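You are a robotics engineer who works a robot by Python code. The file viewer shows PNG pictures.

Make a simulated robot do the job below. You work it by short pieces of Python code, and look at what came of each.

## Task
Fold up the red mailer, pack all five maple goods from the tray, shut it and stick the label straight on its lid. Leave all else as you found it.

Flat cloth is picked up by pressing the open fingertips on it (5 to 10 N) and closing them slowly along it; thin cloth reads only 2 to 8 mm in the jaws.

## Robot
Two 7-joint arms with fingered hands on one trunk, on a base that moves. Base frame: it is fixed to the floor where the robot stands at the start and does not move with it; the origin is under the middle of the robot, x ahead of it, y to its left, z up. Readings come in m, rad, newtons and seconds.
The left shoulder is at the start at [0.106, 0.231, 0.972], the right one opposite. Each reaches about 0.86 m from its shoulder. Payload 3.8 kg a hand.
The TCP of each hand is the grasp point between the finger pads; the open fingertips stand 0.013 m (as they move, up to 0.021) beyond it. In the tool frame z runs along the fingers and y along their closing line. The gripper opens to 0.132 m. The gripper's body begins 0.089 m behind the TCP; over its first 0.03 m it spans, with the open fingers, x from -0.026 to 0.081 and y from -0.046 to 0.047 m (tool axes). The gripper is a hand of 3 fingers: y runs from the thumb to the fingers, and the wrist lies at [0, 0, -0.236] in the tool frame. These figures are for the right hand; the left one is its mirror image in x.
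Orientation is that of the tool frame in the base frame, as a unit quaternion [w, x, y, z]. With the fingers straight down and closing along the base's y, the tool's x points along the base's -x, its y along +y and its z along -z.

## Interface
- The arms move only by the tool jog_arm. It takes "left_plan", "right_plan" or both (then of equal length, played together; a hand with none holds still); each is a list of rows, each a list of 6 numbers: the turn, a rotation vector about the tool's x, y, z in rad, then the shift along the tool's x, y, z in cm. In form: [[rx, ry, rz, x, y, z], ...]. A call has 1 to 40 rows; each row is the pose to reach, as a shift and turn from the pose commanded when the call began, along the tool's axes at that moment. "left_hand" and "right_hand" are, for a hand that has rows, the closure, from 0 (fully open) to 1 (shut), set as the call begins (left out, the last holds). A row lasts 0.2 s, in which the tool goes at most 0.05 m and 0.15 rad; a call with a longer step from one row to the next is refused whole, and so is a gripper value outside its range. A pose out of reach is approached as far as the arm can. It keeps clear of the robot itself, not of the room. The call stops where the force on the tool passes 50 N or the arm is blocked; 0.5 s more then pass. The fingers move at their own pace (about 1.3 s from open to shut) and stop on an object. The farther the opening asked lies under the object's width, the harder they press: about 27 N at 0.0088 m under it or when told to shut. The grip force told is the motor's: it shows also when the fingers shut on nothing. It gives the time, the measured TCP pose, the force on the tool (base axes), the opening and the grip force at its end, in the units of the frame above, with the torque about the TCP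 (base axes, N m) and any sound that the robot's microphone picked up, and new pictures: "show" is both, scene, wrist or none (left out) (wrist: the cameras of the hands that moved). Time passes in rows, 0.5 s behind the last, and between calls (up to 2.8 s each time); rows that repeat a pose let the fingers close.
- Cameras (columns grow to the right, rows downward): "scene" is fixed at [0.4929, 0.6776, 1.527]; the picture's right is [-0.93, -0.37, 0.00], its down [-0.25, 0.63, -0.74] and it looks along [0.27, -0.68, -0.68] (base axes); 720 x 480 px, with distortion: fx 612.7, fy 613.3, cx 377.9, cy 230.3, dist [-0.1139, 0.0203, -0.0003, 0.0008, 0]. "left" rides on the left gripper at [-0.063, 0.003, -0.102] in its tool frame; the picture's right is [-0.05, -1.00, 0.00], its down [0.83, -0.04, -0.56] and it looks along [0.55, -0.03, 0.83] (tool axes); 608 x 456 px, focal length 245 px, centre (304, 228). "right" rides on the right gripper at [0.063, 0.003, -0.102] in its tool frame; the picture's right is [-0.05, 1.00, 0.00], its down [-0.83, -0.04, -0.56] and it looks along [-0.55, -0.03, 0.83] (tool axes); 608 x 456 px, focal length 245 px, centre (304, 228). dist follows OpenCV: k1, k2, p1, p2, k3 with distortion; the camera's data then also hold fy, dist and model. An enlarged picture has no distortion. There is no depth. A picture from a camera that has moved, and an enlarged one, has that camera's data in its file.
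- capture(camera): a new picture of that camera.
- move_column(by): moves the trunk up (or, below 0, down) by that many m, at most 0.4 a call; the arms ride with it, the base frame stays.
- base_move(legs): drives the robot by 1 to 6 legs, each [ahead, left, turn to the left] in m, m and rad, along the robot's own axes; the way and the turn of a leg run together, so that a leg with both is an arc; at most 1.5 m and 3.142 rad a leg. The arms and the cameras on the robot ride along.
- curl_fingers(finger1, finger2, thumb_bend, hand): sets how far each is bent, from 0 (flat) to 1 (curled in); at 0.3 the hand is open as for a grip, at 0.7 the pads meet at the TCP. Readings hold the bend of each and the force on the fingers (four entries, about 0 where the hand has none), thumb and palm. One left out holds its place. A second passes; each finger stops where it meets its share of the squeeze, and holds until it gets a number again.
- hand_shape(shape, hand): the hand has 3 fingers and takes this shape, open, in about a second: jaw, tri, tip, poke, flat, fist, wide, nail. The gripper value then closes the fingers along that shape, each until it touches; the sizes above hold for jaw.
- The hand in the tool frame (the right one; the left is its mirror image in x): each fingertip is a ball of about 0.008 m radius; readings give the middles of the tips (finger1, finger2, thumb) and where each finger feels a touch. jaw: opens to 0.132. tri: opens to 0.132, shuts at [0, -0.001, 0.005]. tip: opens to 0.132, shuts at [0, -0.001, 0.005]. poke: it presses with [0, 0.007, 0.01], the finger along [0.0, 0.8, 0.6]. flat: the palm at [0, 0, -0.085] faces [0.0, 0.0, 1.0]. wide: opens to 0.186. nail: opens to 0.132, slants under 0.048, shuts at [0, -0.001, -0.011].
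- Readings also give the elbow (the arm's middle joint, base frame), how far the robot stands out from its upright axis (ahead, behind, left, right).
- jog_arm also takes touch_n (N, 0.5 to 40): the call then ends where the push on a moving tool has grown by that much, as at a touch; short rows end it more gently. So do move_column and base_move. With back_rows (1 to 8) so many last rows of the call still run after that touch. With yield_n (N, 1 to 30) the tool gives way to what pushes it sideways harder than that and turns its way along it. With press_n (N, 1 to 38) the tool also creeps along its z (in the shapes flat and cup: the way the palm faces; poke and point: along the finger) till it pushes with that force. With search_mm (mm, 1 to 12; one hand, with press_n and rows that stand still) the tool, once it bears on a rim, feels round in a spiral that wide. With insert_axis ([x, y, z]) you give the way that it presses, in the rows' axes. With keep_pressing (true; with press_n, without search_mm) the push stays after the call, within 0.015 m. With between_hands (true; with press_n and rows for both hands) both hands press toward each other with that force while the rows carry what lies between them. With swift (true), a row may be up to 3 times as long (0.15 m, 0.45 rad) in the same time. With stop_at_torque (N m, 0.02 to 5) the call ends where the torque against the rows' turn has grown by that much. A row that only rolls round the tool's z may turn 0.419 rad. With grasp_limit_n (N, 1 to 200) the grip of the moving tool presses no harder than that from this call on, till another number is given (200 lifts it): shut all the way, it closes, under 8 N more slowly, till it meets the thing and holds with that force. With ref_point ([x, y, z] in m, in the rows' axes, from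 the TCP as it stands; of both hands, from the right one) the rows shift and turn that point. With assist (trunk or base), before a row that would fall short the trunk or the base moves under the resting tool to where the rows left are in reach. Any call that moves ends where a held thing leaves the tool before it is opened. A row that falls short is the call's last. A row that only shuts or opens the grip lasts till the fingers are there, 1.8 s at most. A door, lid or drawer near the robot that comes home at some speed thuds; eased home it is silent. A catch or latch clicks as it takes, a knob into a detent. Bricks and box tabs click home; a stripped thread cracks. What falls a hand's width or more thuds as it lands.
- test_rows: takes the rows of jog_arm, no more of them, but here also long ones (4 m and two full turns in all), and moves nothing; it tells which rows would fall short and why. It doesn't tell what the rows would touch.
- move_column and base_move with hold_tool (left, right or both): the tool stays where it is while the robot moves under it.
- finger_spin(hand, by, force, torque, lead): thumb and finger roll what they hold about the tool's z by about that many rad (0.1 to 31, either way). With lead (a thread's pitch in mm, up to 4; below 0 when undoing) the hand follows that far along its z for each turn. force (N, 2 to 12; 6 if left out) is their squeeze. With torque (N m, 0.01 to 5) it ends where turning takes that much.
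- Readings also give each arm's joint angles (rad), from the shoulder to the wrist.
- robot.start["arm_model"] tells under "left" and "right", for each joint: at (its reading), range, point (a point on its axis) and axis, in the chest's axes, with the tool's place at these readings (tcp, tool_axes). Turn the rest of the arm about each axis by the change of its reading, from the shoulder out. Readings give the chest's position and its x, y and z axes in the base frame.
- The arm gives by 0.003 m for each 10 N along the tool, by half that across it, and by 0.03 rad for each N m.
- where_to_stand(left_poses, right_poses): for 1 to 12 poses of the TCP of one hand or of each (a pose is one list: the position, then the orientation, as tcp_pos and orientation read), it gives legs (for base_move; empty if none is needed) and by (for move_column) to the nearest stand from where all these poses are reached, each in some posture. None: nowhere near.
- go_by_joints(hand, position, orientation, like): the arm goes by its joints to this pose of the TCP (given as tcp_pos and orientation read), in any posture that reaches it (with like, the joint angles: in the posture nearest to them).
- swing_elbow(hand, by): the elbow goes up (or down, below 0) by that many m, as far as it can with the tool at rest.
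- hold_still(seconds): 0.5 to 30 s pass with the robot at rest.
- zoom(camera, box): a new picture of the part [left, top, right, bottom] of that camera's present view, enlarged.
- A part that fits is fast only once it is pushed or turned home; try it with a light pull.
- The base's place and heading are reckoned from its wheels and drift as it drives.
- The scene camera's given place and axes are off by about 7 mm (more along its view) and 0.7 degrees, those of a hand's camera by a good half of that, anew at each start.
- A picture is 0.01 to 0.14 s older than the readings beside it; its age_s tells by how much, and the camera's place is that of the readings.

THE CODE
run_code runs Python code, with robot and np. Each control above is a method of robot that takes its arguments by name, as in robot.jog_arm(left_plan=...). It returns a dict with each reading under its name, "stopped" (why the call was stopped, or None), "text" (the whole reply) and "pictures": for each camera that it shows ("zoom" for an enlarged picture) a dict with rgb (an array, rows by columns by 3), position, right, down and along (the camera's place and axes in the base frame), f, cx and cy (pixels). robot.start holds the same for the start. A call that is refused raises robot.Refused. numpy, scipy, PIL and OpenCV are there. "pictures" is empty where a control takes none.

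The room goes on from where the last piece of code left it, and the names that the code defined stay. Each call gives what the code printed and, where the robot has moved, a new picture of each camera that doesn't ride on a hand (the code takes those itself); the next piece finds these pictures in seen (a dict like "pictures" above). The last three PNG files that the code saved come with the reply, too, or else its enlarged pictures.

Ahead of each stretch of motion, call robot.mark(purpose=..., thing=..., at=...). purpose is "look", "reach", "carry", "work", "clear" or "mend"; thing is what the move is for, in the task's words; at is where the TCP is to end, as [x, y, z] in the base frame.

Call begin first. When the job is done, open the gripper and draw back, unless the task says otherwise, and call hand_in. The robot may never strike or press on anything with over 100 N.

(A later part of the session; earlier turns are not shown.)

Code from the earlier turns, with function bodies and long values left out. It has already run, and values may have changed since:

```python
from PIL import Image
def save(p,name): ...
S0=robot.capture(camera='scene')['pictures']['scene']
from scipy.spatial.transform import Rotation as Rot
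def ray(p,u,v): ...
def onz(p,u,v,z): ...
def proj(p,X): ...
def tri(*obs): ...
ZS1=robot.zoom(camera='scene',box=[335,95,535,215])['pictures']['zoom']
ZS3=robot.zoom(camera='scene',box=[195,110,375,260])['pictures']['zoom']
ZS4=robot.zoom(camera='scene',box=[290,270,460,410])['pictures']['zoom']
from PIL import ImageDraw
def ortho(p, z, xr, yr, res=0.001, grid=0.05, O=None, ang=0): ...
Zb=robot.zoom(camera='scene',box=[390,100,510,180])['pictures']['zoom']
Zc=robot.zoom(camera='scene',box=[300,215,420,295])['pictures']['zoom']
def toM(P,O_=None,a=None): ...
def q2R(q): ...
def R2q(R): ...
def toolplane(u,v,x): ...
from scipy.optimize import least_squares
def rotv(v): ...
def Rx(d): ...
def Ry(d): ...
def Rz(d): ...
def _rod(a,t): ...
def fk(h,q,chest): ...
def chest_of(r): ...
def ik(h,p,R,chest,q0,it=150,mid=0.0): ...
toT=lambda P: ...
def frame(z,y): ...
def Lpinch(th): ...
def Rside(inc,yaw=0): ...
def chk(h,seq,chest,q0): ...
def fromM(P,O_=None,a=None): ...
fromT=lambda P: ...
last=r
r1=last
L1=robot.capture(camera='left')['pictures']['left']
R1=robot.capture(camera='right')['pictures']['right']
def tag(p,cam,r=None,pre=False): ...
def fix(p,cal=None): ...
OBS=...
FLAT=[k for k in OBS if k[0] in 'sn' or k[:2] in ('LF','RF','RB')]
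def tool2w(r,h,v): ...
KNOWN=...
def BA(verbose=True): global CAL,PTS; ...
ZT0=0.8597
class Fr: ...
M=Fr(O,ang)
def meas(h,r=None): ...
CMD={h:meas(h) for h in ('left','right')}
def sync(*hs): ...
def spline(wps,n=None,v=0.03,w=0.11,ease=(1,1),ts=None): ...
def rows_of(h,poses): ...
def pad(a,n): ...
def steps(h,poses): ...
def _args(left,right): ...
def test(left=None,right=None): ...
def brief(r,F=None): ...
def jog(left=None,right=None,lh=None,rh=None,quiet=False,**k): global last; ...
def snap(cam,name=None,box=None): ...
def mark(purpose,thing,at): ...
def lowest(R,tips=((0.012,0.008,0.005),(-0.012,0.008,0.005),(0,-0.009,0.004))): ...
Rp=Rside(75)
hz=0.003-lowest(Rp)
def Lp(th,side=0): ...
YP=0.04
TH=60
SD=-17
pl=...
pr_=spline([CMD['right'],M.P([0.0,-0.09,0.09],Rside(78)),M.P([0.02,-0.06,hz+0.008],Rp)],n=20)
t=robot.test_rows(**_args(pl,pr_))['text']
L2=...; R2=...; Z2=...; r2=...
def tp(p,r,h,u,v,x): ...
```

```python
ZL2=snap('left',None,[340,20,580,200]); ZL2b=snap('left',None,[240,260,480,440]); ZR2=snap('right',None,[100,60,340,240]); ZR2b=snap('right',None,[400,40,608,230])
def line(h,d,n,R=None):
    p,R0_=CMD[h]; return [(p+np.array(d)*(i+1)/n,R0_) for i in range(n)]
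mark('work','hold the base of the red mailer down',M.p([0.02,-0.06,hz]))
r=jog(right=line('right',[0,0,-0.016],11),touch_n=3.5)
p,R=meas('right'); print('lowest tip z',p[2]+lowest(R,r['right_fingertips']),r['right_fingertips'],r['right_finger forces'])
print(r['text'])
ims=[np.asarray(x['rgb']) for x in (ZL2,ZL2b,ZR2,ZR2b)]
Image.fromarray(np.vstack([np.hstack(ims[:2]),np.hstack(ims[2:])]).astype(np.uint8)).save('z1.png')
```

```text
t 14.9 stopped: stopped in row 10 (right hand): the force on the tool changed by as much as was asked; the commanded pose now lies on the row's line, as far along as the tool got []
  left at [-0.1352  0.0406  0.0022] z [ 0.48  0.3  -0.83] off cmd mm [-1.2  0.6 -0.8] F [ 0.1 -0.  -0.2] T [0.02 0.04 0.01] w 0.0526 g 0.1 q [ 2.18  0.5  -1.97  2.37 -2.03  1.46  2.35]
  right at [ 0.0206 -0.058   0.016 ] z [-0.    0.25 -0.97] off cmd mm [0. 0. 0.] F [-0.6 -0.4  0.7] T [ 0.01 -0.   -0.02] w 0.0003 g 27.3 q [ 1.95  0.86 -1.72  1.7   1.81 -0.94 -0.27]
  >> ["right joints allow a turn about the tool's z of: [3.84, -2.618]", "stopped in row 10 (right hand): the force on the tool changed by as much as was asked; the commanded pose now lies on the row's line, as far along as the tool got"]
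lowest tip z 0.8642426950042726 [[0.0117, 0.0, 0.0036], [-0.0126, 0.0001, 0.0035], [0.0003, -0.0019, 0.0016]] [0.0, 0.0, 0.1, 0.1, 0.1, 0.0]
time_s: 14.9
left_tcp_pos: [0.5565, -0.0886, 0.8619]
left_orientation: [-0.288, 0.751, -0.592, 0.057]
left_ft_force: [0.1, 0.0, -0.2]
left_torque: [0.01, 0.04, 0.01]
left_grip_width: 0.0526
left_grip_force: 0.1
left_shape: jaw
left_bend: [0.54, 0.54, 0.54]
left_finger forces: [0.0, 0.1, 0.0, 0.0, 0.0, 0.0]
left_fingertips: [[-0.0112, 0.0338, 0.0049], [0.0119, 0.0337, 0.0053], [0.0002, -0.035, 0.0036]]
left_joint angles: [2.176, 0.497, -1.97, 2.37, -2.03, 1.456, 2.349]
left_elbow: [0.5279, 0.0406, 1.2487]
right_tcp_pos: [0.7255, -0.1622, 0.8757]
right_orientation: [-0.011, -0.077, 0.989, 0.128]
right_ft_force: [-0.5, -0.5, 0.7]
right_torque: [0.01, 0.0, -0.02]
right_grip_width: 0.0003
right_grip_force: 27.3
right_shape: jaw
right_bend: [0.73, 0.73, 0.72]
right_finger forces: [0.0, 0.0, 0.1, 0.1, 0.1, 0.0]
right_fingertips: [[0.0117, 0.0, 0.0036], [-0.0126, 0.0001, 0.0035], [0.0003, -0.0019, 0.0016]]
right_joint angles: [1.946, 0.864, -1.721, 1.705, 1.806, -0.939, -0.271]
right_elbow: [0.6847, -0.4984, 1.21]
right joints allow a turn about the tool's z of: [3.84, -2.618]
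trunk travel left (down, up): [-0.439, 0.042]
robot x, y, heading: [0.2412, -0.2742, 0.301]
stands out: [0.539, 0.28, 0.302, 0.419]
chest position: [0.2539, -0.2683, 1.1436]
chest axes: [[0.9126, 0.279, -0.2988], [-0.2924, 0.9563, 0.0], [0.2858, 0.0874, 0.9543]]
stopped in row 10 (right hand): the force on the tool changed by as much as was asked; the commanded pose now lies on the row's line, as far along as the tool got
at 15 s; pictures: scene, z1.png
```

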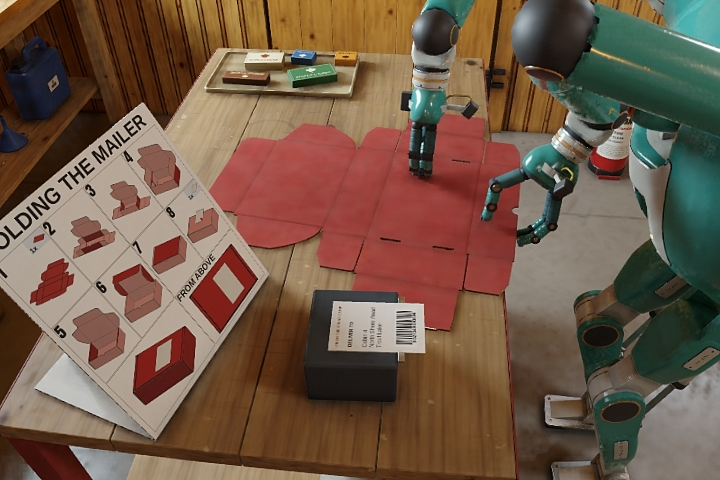

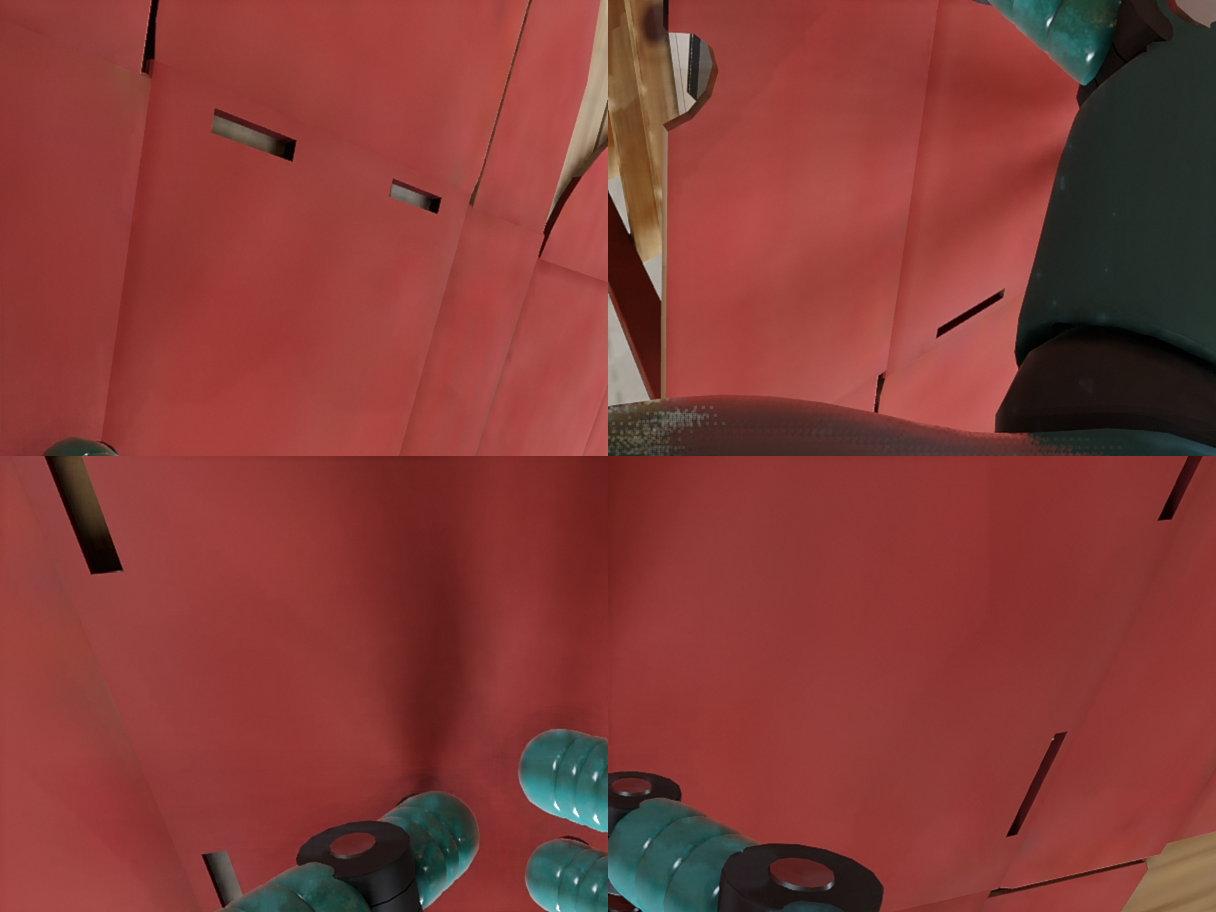

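```python
for k,o in [('sLF_f',(ZL2,213,121)),('sLF_r',(ZL2,295,150)),('sLB_f',(ZL2,390,188)),('sRF_f',(ZL2b,329,333)),('sRF_r',(ZL2b,396,293)),('sRF_r',(ZR2,107,116)),('sRB_f',(ZR2,215,397)),('sLF_r',(ZR2b,558,63)),('sLB_f',(ZR2b,452,277))]: OBS[k].append(o)
OBS['sLB_r']=[(Zc,481,142),(ZL2,440,205),(ZR2b,406,379)]; FLAT.append('sLB_r')
KNOWN+= [(Z2,319,364,tool2w(r2,'left',r2['left_fingertips'][2]),0.002),(Z2,412,431,tool2w(r2,'left',r2['left_fingertips'][0]),0.002)]
ZTOP=0.8632
s=BA()
v=(PTS['sLF_r']+PTS['sLF_f']+PTS['sLB_f']-PTS['sRF_r']-PTS['sRF_f']-PTS['sRB_f']); ang=np.arctan2(-v[0],v[1]); O=((PTS['sLB_f']+PTS['sRB_f']+PTS['sLF_r']+PTS['sRF_r'])/4)[:2]
print(O,np.degrees(ang)); ZT0=0.86; M=Fr(O,ang)
for k in ('sRF_f','sLB_r','RiF','RoF','LiF','LFw','RFw','LFb'): print(k,M.inv(PTS[k]))
print('edge',[M.inv(onz(fix(L2),u,v,ZT0+0.003)) for u,v in [(265,50),(263,200),(262,350)]])
SC=fix(S0); a_=onz(SC,484,59,ZT0); b_=onz(SC,517,478,ZT0); print(M.inv(a_),M.inv(b_),[M.inv(onz(fix(L1),u,v,ZT0)) for u,v in [(2,145),(195,156),(606,184)]])
for n,u,v,x in [('f tip',232,179,-0.012),('t tip',368,208,0)]: print(n,tp(L2,r2,'left',u,v,x))
for n,u,v,x in [('f tip',465,180,0.012),('t tip',155,217,0)]: print(n,tp(R1,r1,'right',u,v,x))
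```

```text
rms 0.4266347894038131 z 0.8631592326123424 0.00045238903075574217 
 [-0.0054  0.0027 -0.0099 -0.0009 -0.0008 -0.0018  0.0001 -0.0031 -0.0013  0.0043 -0.0019 -0.0031 -0.0034 -0.0012  0.0084 -0.0027 -0.0013  0.0009 -0.0045
 -0.0014  0.0005] 
 sd pt [0.0006 0.0006 0.0006]
[ 0.6951 -0.1095] 8.697678463037795
sRF_f [-0.0583 -0.1176  0.0031]
sLB_r [0.0582 0.1178 0.0039]
RiF [-0.0737 -0.2757  0.0026]
RoF [-0.0807 -0.1994  0.002 ]
LiF [-0.0734  0.275   0.0032]
LFw [-0.1521  0.1215  0.0031]
RFw [-0.1526 -0.1221  0.0027]
LFb [-0.1346  0.1952  0.0029]
edge [array([-0.1534,  0.104 ,  0.003 ]), array([-0.1538,  0.0465,  0.003 ]), array([-0.1538, -0.0348,  0.003 ])]
[-0.0486 -0.5447  0.    ] [-0.1771  0.4683  0.    ] [array([-0.1747,  0.4528,  0.    ]), array([-0.1391,  0.2011,  0.    ]), array([-0.0633, -0.3837,  0.    ])]
f tip [-0.012   0.0356  0.0049]
t tip [ 0.     -0.0327  0.0044]
f tip [0.012  0.0703 0.0004]
t tip [ 0.     -0.078   0.0038]
at 15 s; pictures: none, as the robot has not moved
```

```python
XH=0.0795; ZH=0.0015
TIPF=np.array([0,0.0338,0.005])
def Lfold(phi,rho,th,sd,y=None):
    R=Lp(th,sd); a=np.radians(phi)-np.arcsin(0.0095/rho)
    tip=np.array([-XH-rho*np.cos(a),YP if y is None else y,ZH+rho*np.sin(a)])
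    return M.P(tip-R@TIPF,R)
w=[CMD['left'],Lfold(-9,0.064,60,-17),Lfold(3,0.061,61,-17),Lfold(15,0.059,62,-16)]
pl=spline(w,n=9); pr_=line('right',[0,0,-0.0028],2)
print([M.inv(x[0]) for x in w])
mark('work','front wall of the red mailer',Lfold(115,0.052,86,0)[0])
r=jog(pl+[pl[-1]]*2,pr_)
print(r['left_finger forces'],r['right_finger forces'],[(k,r[k]) for k in r if 'touch' in k or 'mean' in k])
La=snap('left','l.png'); Z=snap('scene','z1.png',[380,80,620,260])
```

```text
[array([-0.1327,  0.041 ,  0.0027]), array([-0.1136,  0.0385,  0.0033]), array([-0.1129,  0.0385,  0.0157]), array([-0.1106,  0.0386,  0.0275])]
t 17.7 stopped: None []
  left at [-0.1125  0.0395  0.0271] z [ 0.45  0.29 -0.84] off cmd mm [-1.9  0.8 -0.4] F [-1.5 -0.7 -2.8] T [-0.03 -0.07  0.01] w 0.053 g 0.1 q [ 2.22  0.58 -1.92  2.33 -1.95  1.4   2.19]
  right at [ 0.0222 -0.0576  0.0162] z [-0.    0.26 -0.97] off cmd mm [ 0.1 -0.9  3.3] F [-0.8  1.4  8.4] T [ 0.05  0.12 -0.06] w 0.0003 g 27.1 q [ 1.94  0.87 -1.72  1.7   1.81 -0.94 -0.27]
  >> ["left joints allow a turn about the tool's z of: [5.585, -1.047]", "right joints allow a turn about the tool's z of: [3.84, -2.618]"]
[3.0, 0.0, 0.1, 0.1, 0.0, 0.0] [0.0, 0.0, 0.1, 0.0, 0.0, 0.0] [('left_mean force', [-0.8, -0.37, -2.89]), ('left_touch', [[-0.0129, 0.0372, -0.0068], None, None]), ('right_mean force', [-0.57, 0.36, 8.42])]
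at 18 s; pictures: scene, l.png, z1.png
```

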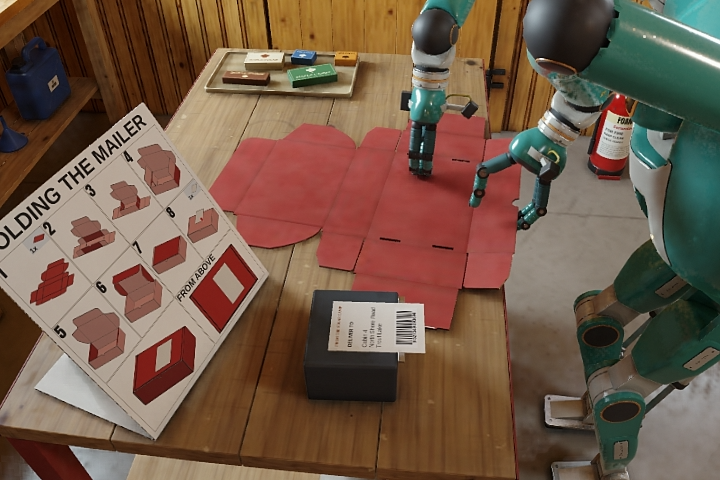

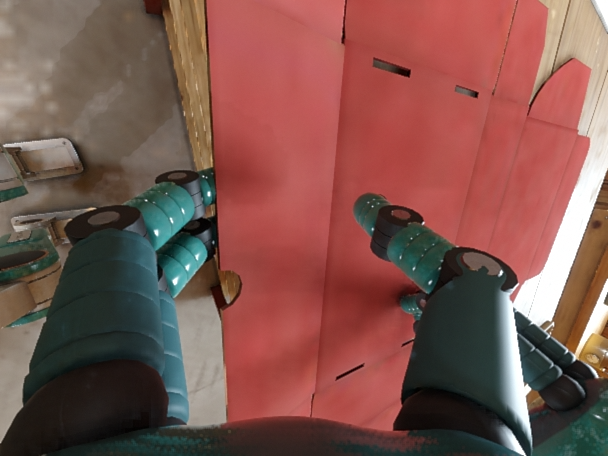

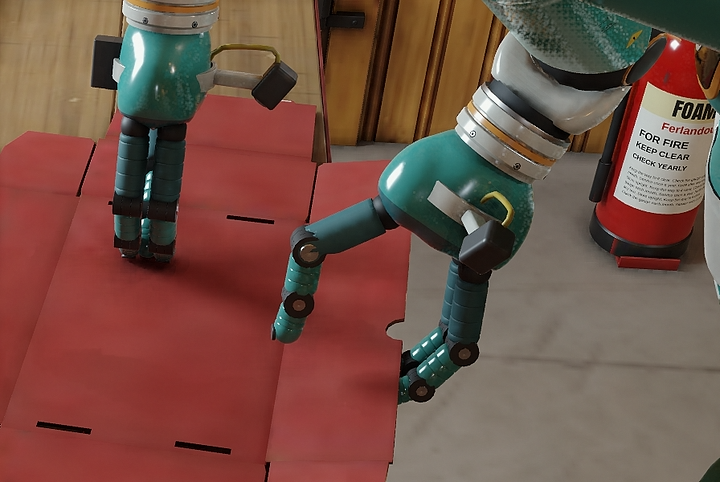

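```python
w=[CMD['left']]+[Lfold(ph,rho,th,sd) for ph,rho,th,sd in [(30,0.058,65,-13),(45,0.057,69,-10),(60,0.056,73,-6)]]
pl=spline(w,n=8)
r=jog(pl+[pl[-1]]*2)
print(r['left_finger forces'],[(k,r[k]) for k in r if 'touch' in k or 'mean' in k])
La=snap('left','l.png'); Z=snap('scene','z1.png',[380,80,620,260])
```

```text
t 19.9 stopped: None []
  left at [-0.086   0.0414  0.0585] z [ 0.29  0.11 -0.95] off cmd mm [-1.5  1.9 -0.7] F [-4.7  0.8 -2.3] T [-0.   -0.08 -0.01] w 0.0527 g 0.0 q [ 2.22  0.84 -1.85  2.23 -1.73  1.16  1.74]
  right at [ 0.0242 -0.0562  0.0178] z [ 0.    0.26 -0.96] off cmd mm [2.1 0.5 4.9] F [4.4 1.4 9.6] T [ 0.01  0.09 -0.01] w 0.0003 g 27.3 q [ 1.93  0.86 -1.72  1.69  1.81 -0.93 -0.28]
  >> ["left joints allow a turn about the tool's z of: [4.712, -1.222]"]
[4.0, 1.3, 0.0, 0.0, 0.0, 0.0] [('left_mean force', [-4.34, 0.67, -3.63]), ('left_touch', [[-0.012, 0.0306, 0.001], [0.0111, 0.0296, 0.0028], None]), ('right_mean force', [4.48, 1.93, 10.49])]
at 20 s; pictures: scene, l.png, z1.png
```

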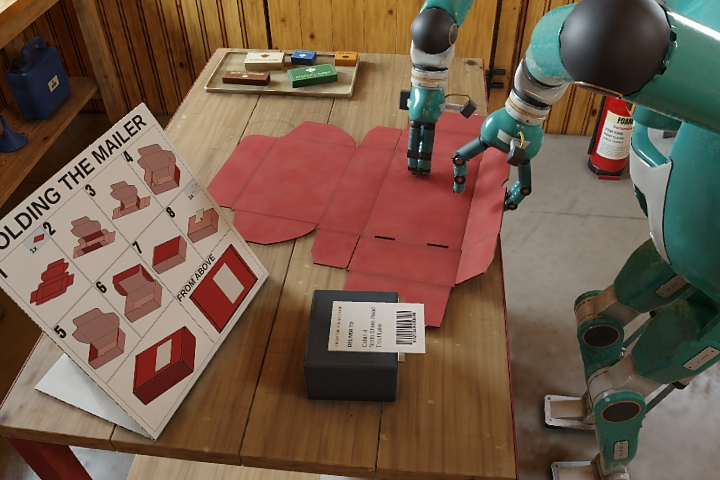

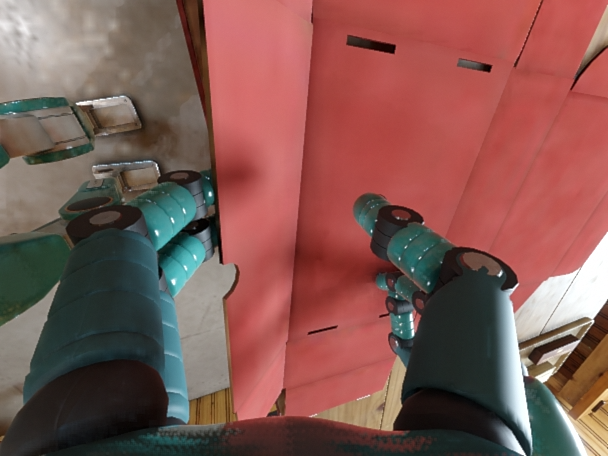

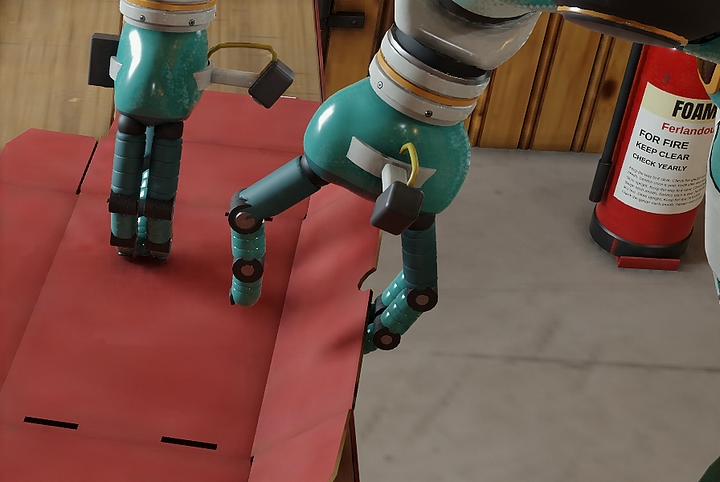

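```python
for k in ['R base F','R base B','R spine F','RB wall top','LB wall top','lid R back','lid R front','lid L front','lid L back','dustR a','dustR b','dustR 0','dustL a','tuck R','tuck R2','tuck edge','RB ear a','R tabF a','R tabF b','R slotF a','R slotF b']:
    p,u,v=pts_[k] if 'pts_' in globals() else None or (None,0,0)
    break
P2={'R base F':(Zb,546,374),'R base B':(Zb,39,309),'R spine F':(Zb,560,231),'R inner start F':(Zb,559,241),'LB wall top':(Zc,133,97),'RB wall top':(ZS1,80,215),'lid R back':(ZS3,590,127),'lid R front':(ZS3,343,96),'lid L front':(ZS3,199,334),'lid L back':(ZS3,481,378),'dustR a':(ZS3,422,45),'dustR b':(ZS3,514,56),'dustR c':(ZS3,560,82),'dustR d':(ZS3,585,107),'dustR 0':(ZS3,355,97),'dustL a':(ZS3,316,443),'tuck R':(ZS3,225,98),'tuck R2':(ZS3,260,91),'tuck R0':(ZS3,337,100),'tuck edge':(ZS3,118,260),'R tabF a':(Zb,437,92),'R tabF b':(Zb,519,101),'LB ear d':(Zc,140,101),'LB ear a':(Zc,303,335)}
for k,(p,u,v) in P2.items(): print(k,M.inv(onz(fix(p),u,v,0.8632))[:2])
Z3=snap('scene','z1.png',[300,100,530,340]); L3=La
```

```text
R base F [-0.0796 -0.1238]
R base B [ 0.0794 -0.1231]
R spine F [-0.0768 -0.2034]
R inner start F [-0.077  -0.1975]
LB wall top [0.153  0.1204]
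RB wall top [ 0.1541 -0.1195]
lid R back [ 0.1549 -0.1143]
lid R front [ 0.308  -0.1128]
lid L front [0.308  0.1121]
lid L back [0.1556 0.1126]
dustR a [ 0.2787 -0.1774]
dustR b [ 0.2193 -0.1781]
dustR c [ 0.1842 -0.1565]
dustR d [ 0.1629 -0.1338]
dustR 0 [ 0.3006 -0.1134]
dustL a [0.221  0.1759]
tuck R [ 0.3765 -0.095 ]
tuck R2 [ 0.3587 -0.1068]
tuck R0 [ 0.3101 -0.1079]
tuck edge [0.3745 0.0642]
R tabF a [-0.0283 -0.2787]
R tabF b [-0.0561 -0.2791]
LB ear d [0.1507 0.1216]
LB ear a [0.0869 0.1957]
at 20 s; pictures: z1.png
```

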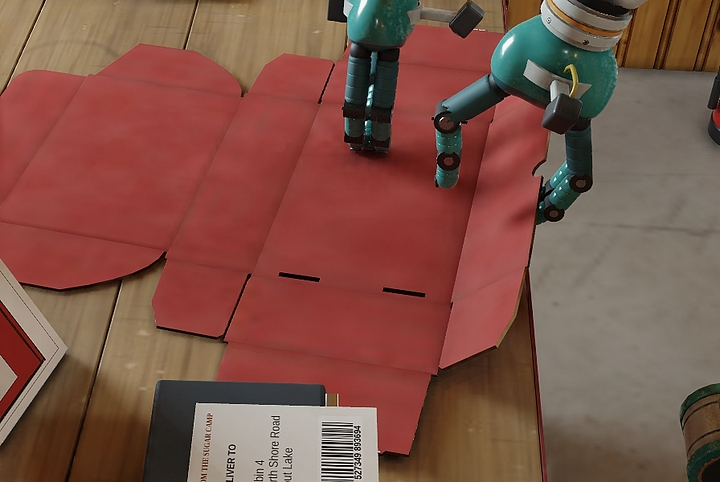

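```python
YS=0.1235; HW=0.073; HB=0.0745; LL=0.154; HO=0.075; SP=0.006; HI=0.071; YE=0.1205; YD=0.1125
# panels: local coords (s along the panel from its hinge, t along the hinge, n toward the inside face)
def H(R=np.eye(3),t=(0,0,0)):
    A=np.eye(4); A[:3,:3]=R; A[:3,3]=t; return A
def hinge(parent,pos,dirdeg,a): return parent@H(Rz(dirdeg),(pos[0],pos[1],0))@H(Ry(-a))
EAR=[(0,0.004),(0.072,0.004),(0.0755,0.0075),(0.0755,0.055),(0.0505,0.0675),(0,0.071)]
DUST=[(0,0.002),(0.0213,0.009),(0.044,0.030),(0.0645,0.066),(0.0645,0.125),(0,0.1467)]
def rect(l,w0,w1=None): w1=w0 if w1 is None else w1; return [(0,-w0),(l,-w1),(l,w1),(0,w0)]
def mir(poly,sg): return [(s,sg*t) for s,t in poly]
ST=dict(x=O[0],y=O[1],z=0.,yaw=np.degrees(ang),pitch=0.,roll=0.,front=0.,back=0.,lid=0.,tuck=0.,eFR=0.,eFL=0.,eBR=0.,eBL=0.,dR=0.,dL=0.,oR=0.,oL=0.,sR=0.,sL=0.,iR=0.,iL=0.)
def panels(s):
    B=H(Rz(s['yaw'])@Ry(s['pitch'])@Rx(s['roll']),(s['x'],s['y'],ZT0+ZH+s['z'])); P={}
    P['base']=(B,[(-XH,-YS),(XH,-YS),(XH,YS),(-XH,YS)])
    F=hinge(B,(-XH,0),180,s['front']); P['front']=(F,rect(HW,0.1218))
    P['eFR']=(hinge(F,(0,YE),90,s['eFR']),mir(EAR,-1)); P['eFL']=(hinge(F,(0,-YE),-90,s['eFL']),mir(EAR,1))
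    K=hinge(B,(XH,0),0,s['back']); P['back']=(K,rect(HB,0.1205))
    P['eBL']=(hinge(K,(0,YE),90,s['eBL']),mir(EAR,-1)); P['eBR']=(hinge(K,(0,-YE),-90,s['eBR']),mir(EAR,1))
    Ld=hinge(K,(HB,0),0,s['lid']); P['lid']=(Ld,rect(LL,YD))
    P['dL']=(hinge(Ld,(0,YD),90,s['dL']),mir(DUST,-1)); P['dR']=(hinge(Ld,(0,-YD),-90,s['dR']),mir(DUST,1))
    P['tuck']=(hinge(Ld,(LL,0),0,s['tuck']),[(0,-0.108),(0.05,-0.107),(0.063,-0.101),(0.068,-0.088),(0.068,0.088),(0.063,0.101),(0.05,0.107),(0,0.108)])
    for n,sg in (('R',-1),('L',1)):
        Ow=hinge(B,(0,sg*YS),sg*90,s['o'+n]); P['o'+n]=(Ow,rect(HO,0.0808))
        Sp=hinge(Ow,(HO,0),0,s['s'+n]); P['s'+n]=(Sp,rect(SP,0.077))
        P['i'+n]=(hinge(Sp,(SP,0),0,s['i'+n]),[(0,-0.077),(HI,-0.0737),(HI,-0.058),(HI+0.003,-0.056),(HI+0.003,-0.028),(HI,-0.026),(HI,0.026),(HI+0.003,0.028),(HI+0.003,0.056),(HI,0.058),(HI,0.0737),(0,0.077)])
    return P
def ppt(P,name,s,t,n=0.0015): return (P[name][0]@np.array([s,t,n,1]))[:3]
def overlay(p,st,name=None,n=0.0015,only=None,scale=1):
    q=fix(p); im=Image.fromarray(np.asarray(p['rgb']).astype(np.uint8)); 
    if scale!=1: im=im.resize((int(im.size[0]*scale),int(im.size[1]*scale)),Image.BICUBIC)
    d=ImageDraw.Draw(im); P=panels(st)
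    polys=[(k,k,v[1]) for k,v in P.items()]+[('slot','base',[(a*0.026,b*0.1147),(a*0.0583,b*0.1147),(a*0.0583,b*0.1205),(a*0.026,b*0.1205)]) for a in (1,-1) for b in (1,-1)]
    for k,pn,poly in polys:
        if only and k not in only: continue
        X=np.array([ppt(P,pn,s,t,n) for s,t in poly])
        for a,b in zip(X,np.roll(X,-1,0)):
            seg=a+(b-a)*np.linspace(0,1,8)[:,None]; seg=seg[(seg-q['position'])@q['along']>0.02]
            if len(seg)>1: d.line([tuple((x+0.5)*scale-0.5) for x in proj(q,seg)],fill=(0,255,255),width=1)
    if name: im.save(name)
    return im
def fit(st,free,obs,prior=None):
    def res(x):
        s=dict(st); s.update(zip(free,x)); P=panels(s); out=[]
        for p,u,v,pn,*c in obs:
            q=fix(p); X=ppt(P,pn,*c); out.append((proj(q,X)[0]-[u,v])/p['f']*np.linalg.norm(X-q['position'])*1000)
        if prior: out.append(prior(s,P))
        return np.concatenate(out)
    r=least_squares(res,[st[k] for k in free],x_scale=[0.001 if k in 'xyz' else 1 for k in free],loss='soft_l1'); s=dict(st); s.update(zip(free,map(float,r.x)))
    print({k:round(s[k],4 if k in 'xyz' else 1) for k in free},'res mm',np.round(r.fun,1)); return s
ST['front']=55
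obs=[(Z3,280,274,'base',0.0583,0.1176),(Z3,319,279,'base',0.026,0.1176),(Z3,384,290,'base',-0.026,0.1176),(Z3,425,295,'base',-0.0583,0.1176),(Z3,408,452,'iL',HI,0.0737),(Z3,139,44,'dR',0.0645,0.125),(Z3,284,53,'eBR',0.0755,0.055),
(L3,347,40,'base',-0.0583,0.1176),(L3,395,49,'base',-0.026,0.1176),(L3,458,62,'base',0.026,0.1176),(L3,491,68,'base',0.0583,0.1176),(L3,309,333,'base',-0.0583,-0.1176),(L3,337,327,'base',-0.026,-0.1176),(Z3,497,343,'eFL',0.0755,0.055),(Z3,524,267,'front',HW,-0.1218),(L3,238,280,'front',HW-0.01,0)]
ST=fit(ST,['x','y','yaw','z','pitch','roll','front'],obs)
overlay(Z3,ST,'z1.png'); overlay(L3,ST,'l.png')
print(M.inv([ST['x'],ST['y'],ZT0]))
```

```text
{'x': 0.7002, 'y': -0.1093, 'yaw': 7.0, 'z': 0.0035, 'pitch': 1.4, 'roll': 0.1, 'front': 43.8} res mm [-0.4 -0.9  0.1  0.1 -0.  -0.5 -0.   0.6  1.2  2.2  0.2  2.1 -0.6  0.  -0.6  0.1 -0.6  0.4  0.9  0.   2.   0.6 -1.6  0.9  0.   0.3 -1.6  1.7  1.7 -1.   0.7
 -3.8]
[ 0.0051 -0.0006  0.    ]
at 20 s; pictures: z1.png, l.png
```

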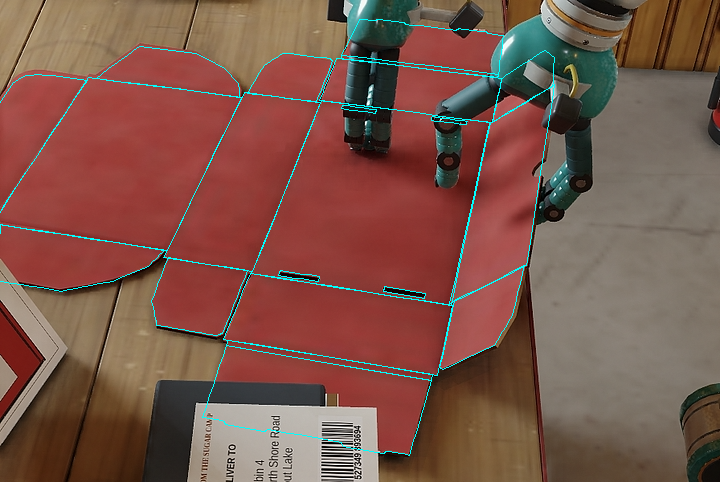

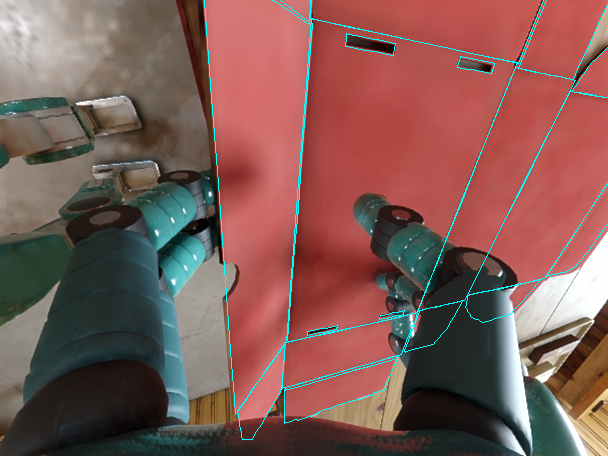

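```python
M=Fr([ST['x'],ST['y']],np.radians(ST['yaw']))
w=[CMD['left']]+[Lfold(ph,rho,th,sd) for ph,rho,th,sd in [(65,0.056,76,-3),(75,0.055,78,-1),(87,0.054,80,0)]]
pl=[CMD['left']]+spline(w,n=7); pr_=line('right',[0,0,-0.0035],2)
r=jog(pl+[pl[-1]]*2,pr_)
print(r['left_finger forces'],[(k,r[k]) for k in r if 'touch' in k or 'mean' in k])
L3=snap('left'); Z3=snap('scene',None,[300,100,530,340]); st=dict(ST,front=85,z=0,pitch=0,roll=0)
overlay(Z3,st,'z1.png'); overlay(L3,st,'l.png')
```

```text
t 22.1 stopped: None []
  left at [-0.0615  0.0414  0.0649] z [ 0.18  0.   -0.98] off cmd mm [-2.2  1.4  0. ] F [-4.   1.4 -1.5] T [ 0.05 -0.01 -0.04] w 0.0521 g 0.0 q [ 2.16  0.92 -1.8   2.06 -1.54  1.09  1.38]
  right at [ 0.0211 -0.0567  0.0151] z [-0.    0.26 -0.97] off cmd mm [ 2.4 -1.1  5.7] F [ 4.8  1.8 10.3] T [ 0.06 -0.05 -0.01] w 0.0003 g 26.7 q [ 1.93  0.86 -1.72  1.69  1.8  -0.92 -0.28]
  >> ["left joints allow a turn about the tool's z of: [4.363, -1.571]", "right joints allow a turn about the tool's z of: [3.84, -2.618]"]
[2.1, 2.2, 0.0, 0.0, 0.1, 0.1] [('left_mean force', [-4.04, 0.83, -0.35]), ('left_touch', [[-0.01, 0.0281, 0.0055], [0.0118, 0.0291, 0.0054], None]), ('right_mean force', [3.87, 2.12, 9.41])]
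at 22 s; pictures: scene, z1.png, l.png
```

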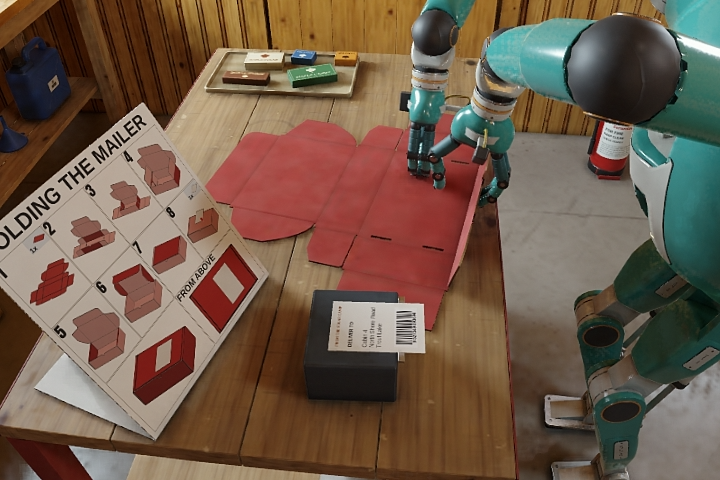

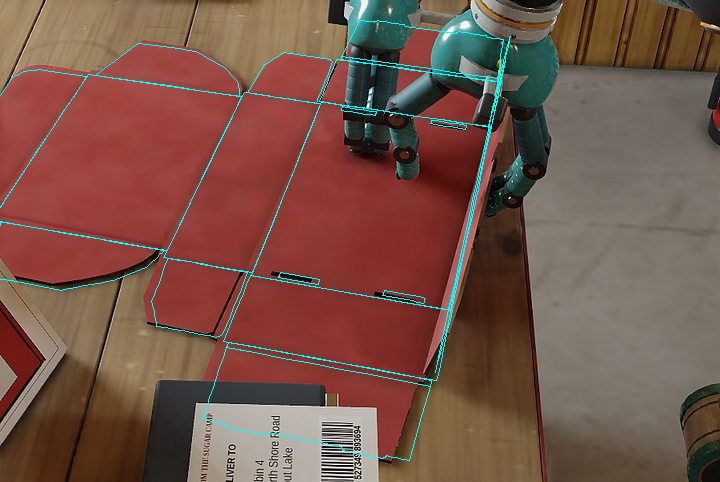

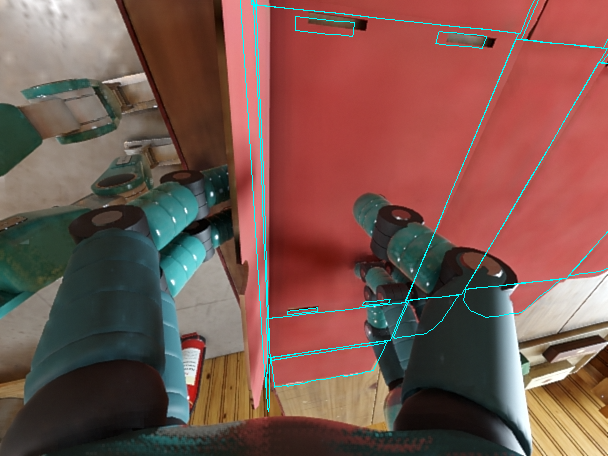

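```python
obs=[(Z3,272,273,'base',0.0583,0.1176),(Z3,311,278,'base',0.026,0.1176),(Z3,375,293,'base',-0.026,0.1176),(Z3,416,299,'base',-0.0583,0.1176),(Z3,399,456,'iL',HI,0.0737),(Z3,140,41,'dR',0.0645,0.125),(Z3,285,52,'eBR',0.0755,0.055),
(L3,308,20,'base',-0.0583,0.1176),(L3,367,24,'base',-0.026,0.1176),(L3,448,37,'base',0.026,0.1176),(L3,495,42,'base',0.0583,0.1176),(L3,245,266,'front',HW-0.01,0)]
ST=fit(dict(ST,front=78),['x','y','yaw','z','pitch','front'],obs); ph_loaded=ST['front']
M=Fr([ST['x'],ST['y']],np.radians(ST['yaw'])); print(M.inv(meas('left')[0]))
def Lcen(phi,r_,th,y=None,sd=0):
    a=np.radians(phi); return M.P([-XH-r_*np.cos(a),YP if y is None else y,ZH+r_*np.sin(a)],Lp(th,sd))
print(M.inv(Lcen(72,0.05,76)[0]))
```

```text
{'x': 0.7038, 'y': -0.1075, 'yaw': 5.8, 'z': 0.0014, 'pitch': 0.3, 'front': 73.6} res mm [ 0.  -0.3  0.3  1.6  0.5 -0.8  0.3  0.5 -2.5  2.   0.2  0.  -1.1 -0.1 -0.  -1.1 -0.7  1.4  0.8 -0.3 -0.1  0.5 -0.1  2.8]
[-0.0661  0.0388  0.0649]
[-0.095   0.04    0.0491]
at 22 s; pictures: none, as the robot has not moved
```

```python
pl=spline([CMD['left'],Lcen(68,0.05,74)],n=4)
r=jog(pl+[pl[-1]])
print(r['left_finger forces'],[(k,r[k]) for k in r if 'touch' in k or 'mean' in k])
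L3=snap('left'); Z3=snap('scene',None,[300,100,530,340]); st=dict(ST,front=55,z=0,pitch=0,roll=0)
overlay(Z3,st,'z1.png'); overlay(L3,st,'l.png')
```

```text
t 23.5 stopped: None []
  left at [-0.0978  0.041   0.048 ] z [ 0.27 -0.   -0.96] off cmd mm [0.4 1.  0.1] F [-0.2  0.4  0.4] T [ 0.03  0.02 -0.01] w 0.052 g 0.0 q [ 2.16  0.95 -1.85  2.27 -1.79  1.05  1.63]
  right at [ 0.0185 -0.0578  0.0151] z [-0.01  0.26 -0.97] off cmd mm [ 2.4 -1.1  5.7] F [ 3.1  1.8 10.2] T [-0.01 -0.09 -0.04] w 0.0003 g 27.1 q [ 1.93  0.86 -1.72  1.69  1.8  -0.93 -0.28]
  >> ["left joints allow a turn about the tool's z of: [4.712, -1.396]"]
[0.0, 0.0, 0.0, 0.1, 0.0, 0.0] []
at 23 s; pictures: scene, z1.png, l.png
```

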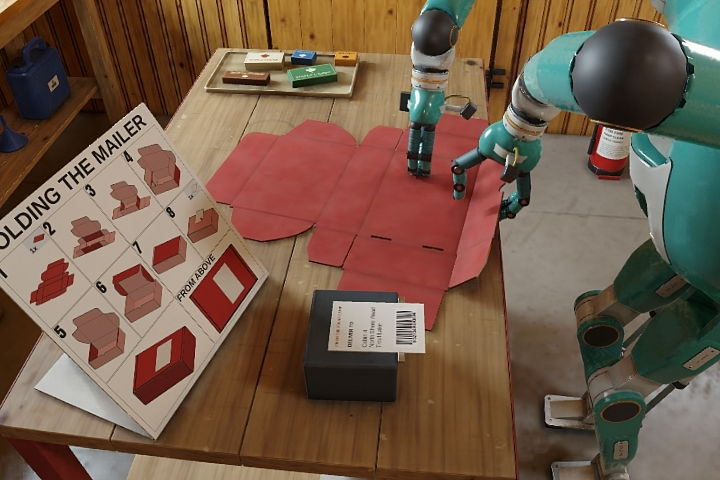

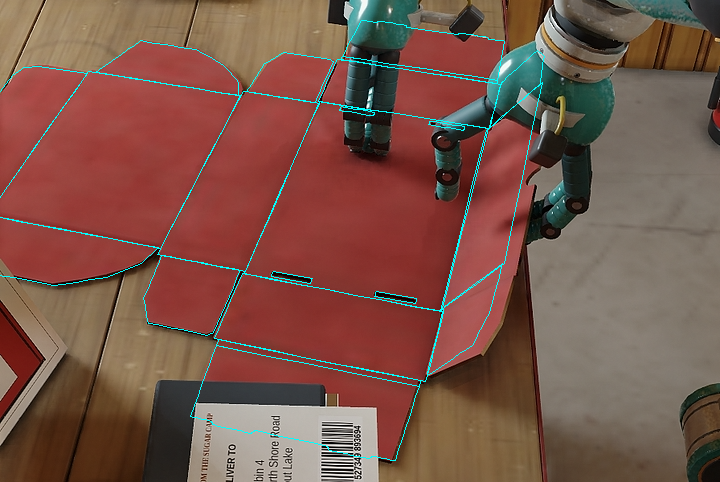

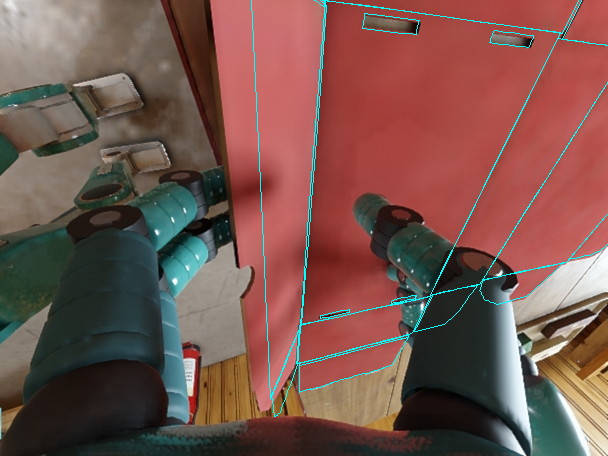

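```python
obs=[(L3,254,280,'front',HW-0.01,0),(L3,240,267,'front',HW,-0.01),(Z3,482,352,'eFL',0.0755,0.055),(Z3,517,275,'front',HW,-0.1218)]
ST=fit(dict(ST,front=45,z=0,pitch=0,roll=0),['front'],obs)
overlay(Z3,ST,'z1.png'); overlay(L3,ST,'l.png')
print(M.inv(tool2w(last,'left',last['left_fingertips'][0])))
```

```text
{'front': 44.1} res mm [ 0.6 -4.3  0.6  1.5  0.8  1.3  0.4 -0.2]
[-0.1291  0.0527  0.0338]
at 23 s; pictures: z1.png, l.png
```

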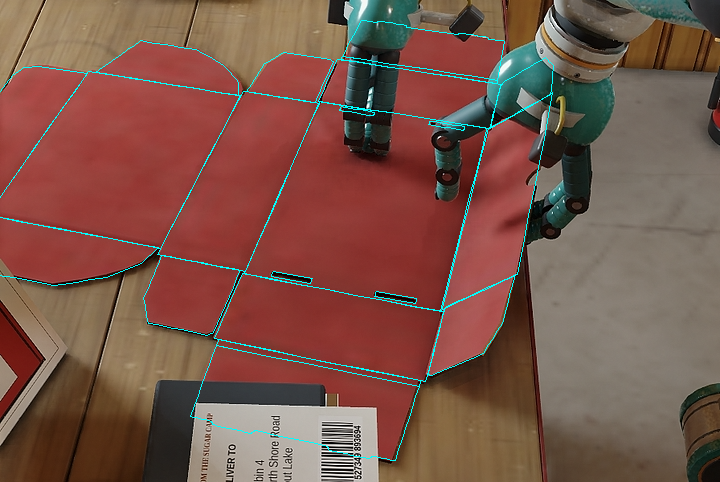

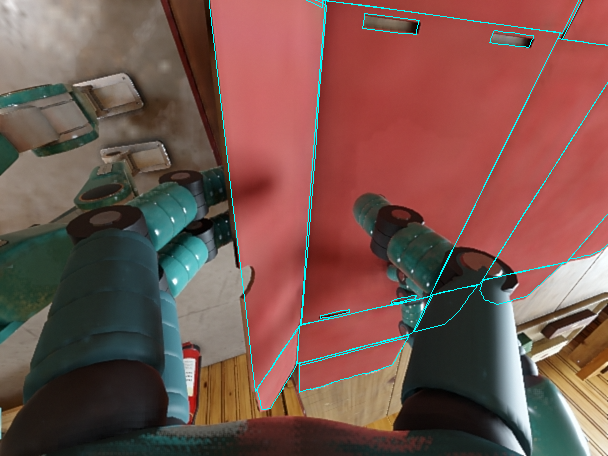

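```python
_ty=[-0.002,0.011,0.0196,0.034,0.074]
_mid=np.array([(0.035,-0.041),(0.040,-0.042),(0.046,-0.043),(0.055,-0.046),(0.057,-0.048)]); _dis=np.array([(0.017,-0.014),(0.026,-0.015),(0.031,-0.016),(0.046,-0.014),(0.069,-0.018)])
def hand_spheres(h,w):
    ty=0.0 if w<=0 else w/2+0.008; sx=1 if h=='right' else -1; S=[];N=[]
    mid=[np.interp(ty,_ty,_mid[:,i]) for i in (0,1)]; dis=[np.interp(ty,_ty,_dis[:,i]) for i in (0,1)]
    for x,sg,nm in ((0.012,1,'f1'),(-0.012,1,'f2'),(0,-1,'th')):
        J=[(0.029,-0.091,0.0115),(*mid,0.0112),(*dis,0.0095),(ty,0.0045 if w>0 else 0.0035,0.008)]
        for k,(a,b) in enumerate(zip(J,J[1:])):
            for t in np.linspace(0,1,5)[:-1]: c=np.array(a)*(1-t)+np.array(b)*t; S.append((sx*x,sg*c[0],c[1],c[2])); N.append(nm+'_'+'pmd'[k])
        S.append((sx*x,sg*J[3][0],J[3][1],0.008)); N.append(nm+'_tip')
    for y in (-0.018,0,0.018):
        for z in (-0.113,-0.13): S.append((0,y,z,0.029)); N.append('body')
    for z,r_ in ((-0.16,0.033),(-0.19,0.038),(-0.215,0.04),(-0.24,0.044)): S.append((0,0,z,r_)); N.append('wrist')
    for x,z,r_ in ((0.066,-0.11,0.018),(0.068,-0.125,0.018),(0.043,-0.12,0.01),(0.05,-0.14,0.008),(-0.036,-0.11,0.016),(-0.036,-0.125,0.016)): S.append((sx*x,0,z,r_)); N.append('cam' if x>0 else 'box')
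    return np.array(S),N
def wsph(h,pose,w):
    S,N=hand_spheres(h,w); return pose[0]+S[:,:3]@pose[1].T,S[:,3],N
def dpoly(Tm,poly,C):
    L=(C-Tm[:3,3])@Tm[:3,:3]; P=np.array(poly); Q=np.roll(P,-1,0); xy=L[:,None,:2]
    e=Q-P; t=np.clip(((xy-P)*e).sum(-1)/(e*e).sum(-1),0,1); d=np.linalg.norm(xy-P-t[...,None]*e,axis=-1).min(1)
    ins=(((P[:,1]>xy[...,1])!=(Q[:,1]>xy[...,1]))&(xy[...,0]<P[:,0]+(xy[...,1]-P[:,1])*e[:,0]/np.where(e[:,1]==0,1e-9,e[:,1]))).sum(1)%2==1
    return np.hypot(np.where(ins,0,d),np.maximum(np.abs(L[:,2])-0.0015,0))
SC=fix(S0); a_=onz(SC,484,59,ZT0); b_=onz(SC,517,478,ZT0); e1=onz(fix(L1),2,145,ZT0); e2=onz(fix(L1),606,184,ZT0)
TA=np.arctan2(e2[0]-e1[0],e1[1]-e2[1]); TO=(e1+np.array([-np.sin(TA),np.cos(TA),0])*0.0155)[:2]; T=Fr(TO,TA)
print('TA',np.degrees(TA),'mailer in T',T.inv(M.O),'disp',[T.inv(onz(fix(ZS4),u,v,z)) for u,v,z in [(130,443,ZT0),(432,451,ZT0),(152,68,0.934),(438,74,0.934),(116,325,0.934),(436,335,0.934)]],'tray',[T.inv(onz(SC,u,v,0.872)) for u,v in [(205,88),(351,94),(359,54),(226,50)]],'board',T.inv(onz(SC,269,276,ZT0)))
BOXES={'table':((-0.002,-1.025,-0.12),(0.65,0,0)),'disp':((0.112,-0.21,0),(0.262,-0.083,0.078)),'tray':((0.285,-0.995,0),(0.615,-0.80,0.04))}
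def clear(h,pose,w,st,thr=0.012,other=None):
    C,r_,N=wsph(h,pose,w); out=[]
    if st is not None:
        for k,(Tm,poly) in panels(st).items():
            d=dpoly(Tm,poly,C)-r_; i=d.argmin()
            if d[i]<thr: out.append((k,N[i],round(1000*d[i])))
    Ct=T.inv(C)
    for k,(lo,hi) in BOXES.items():
        d=np.linalg.norm(Ct-np.clip(Ct,lo,hi),axis=1)-r_; i=d.argmin()
        if d[i]<thr: out.append((k,N[i],round(1000*d[i])))
    if other is not None:
        C2,r2_,N2=wsph('left' if h=='right' else 'right',*other); D=np.linalg.norm(C[:,None]-C2,axis=-1)-r_[:,None]-r2_; i,j=np.unravel_index(D.argmin(),D.shape)
        if D[i,j]<0.025: out.append(('HAND',N[i],N2[j],round(1000*D[i,j])))
    return out
dlt=T.R@np.array([0.086-T.inv(M.O)[0],-0.005,0]); M1=Fr((M.O+dlt)[:2],M.a); print(dlt)
pin=Lcen(56,0.05,74,sd=-12)
piv=M.p([-0.11,YP,0.04]); Rr_=M.R@Rx(-12)@M.R.T
lift=(pin[0]+dlt+[0,0,0.085],Rr_@M.R@Ry(4)@M.R.T@pin[1])
def Runder(inc): return frame([0,np.cos(np.radians(inc)),-np.sin(np.radians(inc))],[1,0,0])
und0=M1.P([0.185,-0.215,0.05],Runder(16)); und=M1.P([0.185,-0.112,0.023],Runder(14))
test(spline([CMD['left'],pin,(pin[0]+0.5*dlt+[0,0,0.03],pin[1]),lift,(pin[0]+dlt,pin[1])],n=30),spline([CMD['right'],M.P([0.04,-0.09,0.07],Rside(65)),M1.P([0.15,-0.2,0.08],Rside(30)@Rz(40)),und0,und],n=30))
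print(Rot.from_matrix(Rside(14).T@Runder(14)).as_rotvec(),Runder(14)[:,0])
```

```text
TA 16.281947304686337 mailer in T [ 0.1223 -0.4879  0.    ] disp [array([ 0.2529, -0.0832,  0.    ]), array([ 0.1433, -0.0894,  0.    ]), array([ 0.2588, -0.199 ,  0.074 ]), array([ 0.1501, -0.2056,  0.074 ]), array([ 0.2521, -0.0824,  0.074 ]), array([ 0.1437, -0.0879,  0.074 ])] tray [array([ 0.6014, -0.808 ,  0.012 ]), array([ 0.2835, -0.8063,  0.012 ]), array([ 0.2868, -0.9924,  0.012 ]), array([ 0.606 , -0.9903,  0.012 ])] board [ 0.3457 -0.2861  0.    ]
[-0.0335 -0.015   0.    ]
left 30 rows, max step 0.012 m 0.035 rad
right 30 rows, max step 0.021 m 0.100 rad
every row is in reach
left fingertips at the last pose, as now bent (base frame): [[0.526, -0.084, 0.891], [0.531, -0.107, 0.887], [0.593, -0.089, 0.909]]
right fingertips at the last pose, as now bent (base frame): [[0.865, -0.211, 0.893], [0.866, -0.217, 0.87], [0.865, -0.216, 0.882]]
[ 0.     -0.      1.5708] [-0.      0.2419  0.9703]
at 23 s; pictures: scene
```

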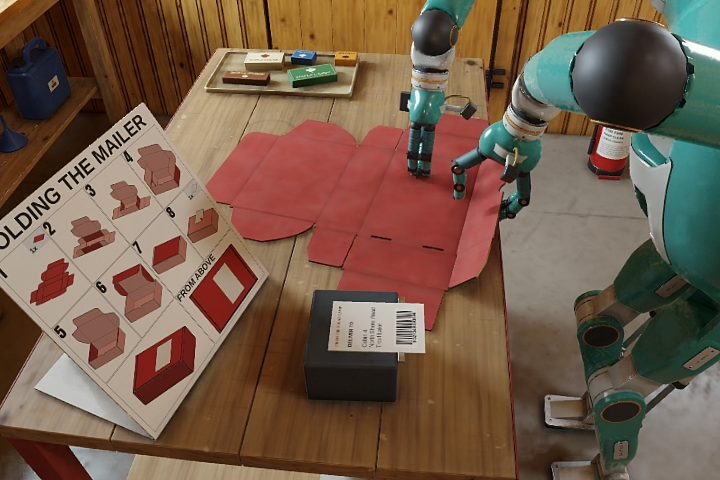

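```python
mark('reach','front wall of the red mailer',pin[0])
pl=spline([CMD['left'],pin],n=3)
r=jog(pad(pl,7),lh=1.0)
print(r['left_finger forces'],r['left_fingertips'],[(k,r[k]) for k in r if 'touch' in k or 'mean' in k])
L3=snap('left','l.png')
pr_=spline([meas('right'),M.P([0.03,-0.07,0.05],Rside(70)),M1.P([0.13,-0.18,0.09],Rside(38)@Rz(40)),und0],n=20)
st1=dict(ST,x=M1.O[0],y=M1.O[1])
for x in pr_[::2]: print(M.inv(x[0]),clear('right',x,0,ST,other=(pin,0.003)))
```

```text
t 26.0 stopped: None []
  left at [-0.1076  0.0408  0.042 ] z [ 0.28  0.21 -0.94] off cmd mm [-0.1  0.8 -1. ] F [-1.   0.7  0. ] T [-0.01 -0.05  0.01] w 0.0068 g 27.3 q [ 2.22  0.77 -1.89  2.23 -1.75  1.22  1.76]
  right at [ 0.0182 -0.0573  0.0156] z [-0.01  0.26 -0.97] off cmd mm [ 2.1 -0.6  6.2] F [ 0.7 -1.9 11.6] T [-0.04 -0.01  0.01] w 0.0003 g 27.3 q [ 1.92  0.86 -1.72  1.69  1.8  -0.93 -0.28]
  >> ["left joints allow a turn about the tool's z of: [4.712, -1.222]"]
[8.1, 9.6, 0.1, 0.0, 16.8, 0.0] [[-0.0117, 0.0125, 0.0028], [0.0128, 0.0111, 0.0035], [0.0, -0.0017, 0.0013]] [('left_mean force', [-0.41, 0.08, -0.29]), ('left_touch', [[-0.0119, 0.0081, 0.0007], [0.0105, 0.0066, 0.0024], [-0.0003, 0.0028, 0.0041]]), ('right_mean force', [0.74, -0.9, 11.16])]
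[ 0.0217 -0.0607  0.0275] []
[ 0.034  -0.0755  0.0544] []
[ 0.0517 -0.1084  0.0713] []
[ 0.0695 -0.1479  0.0832] []
[ 0.0864 -0.1807  0.0892] []
[ 0.1024 -0.1977  0.0895] []
[ 0.1175 -0.2098  0.0848] []
[ 0.1315 -0.2194  0.075 ] []
[ 0.1423 -0.2246  0.0625] []
[ 0.1486 -0.2263  0.0529] []
at 26 s; pictures: scene, l.png
```

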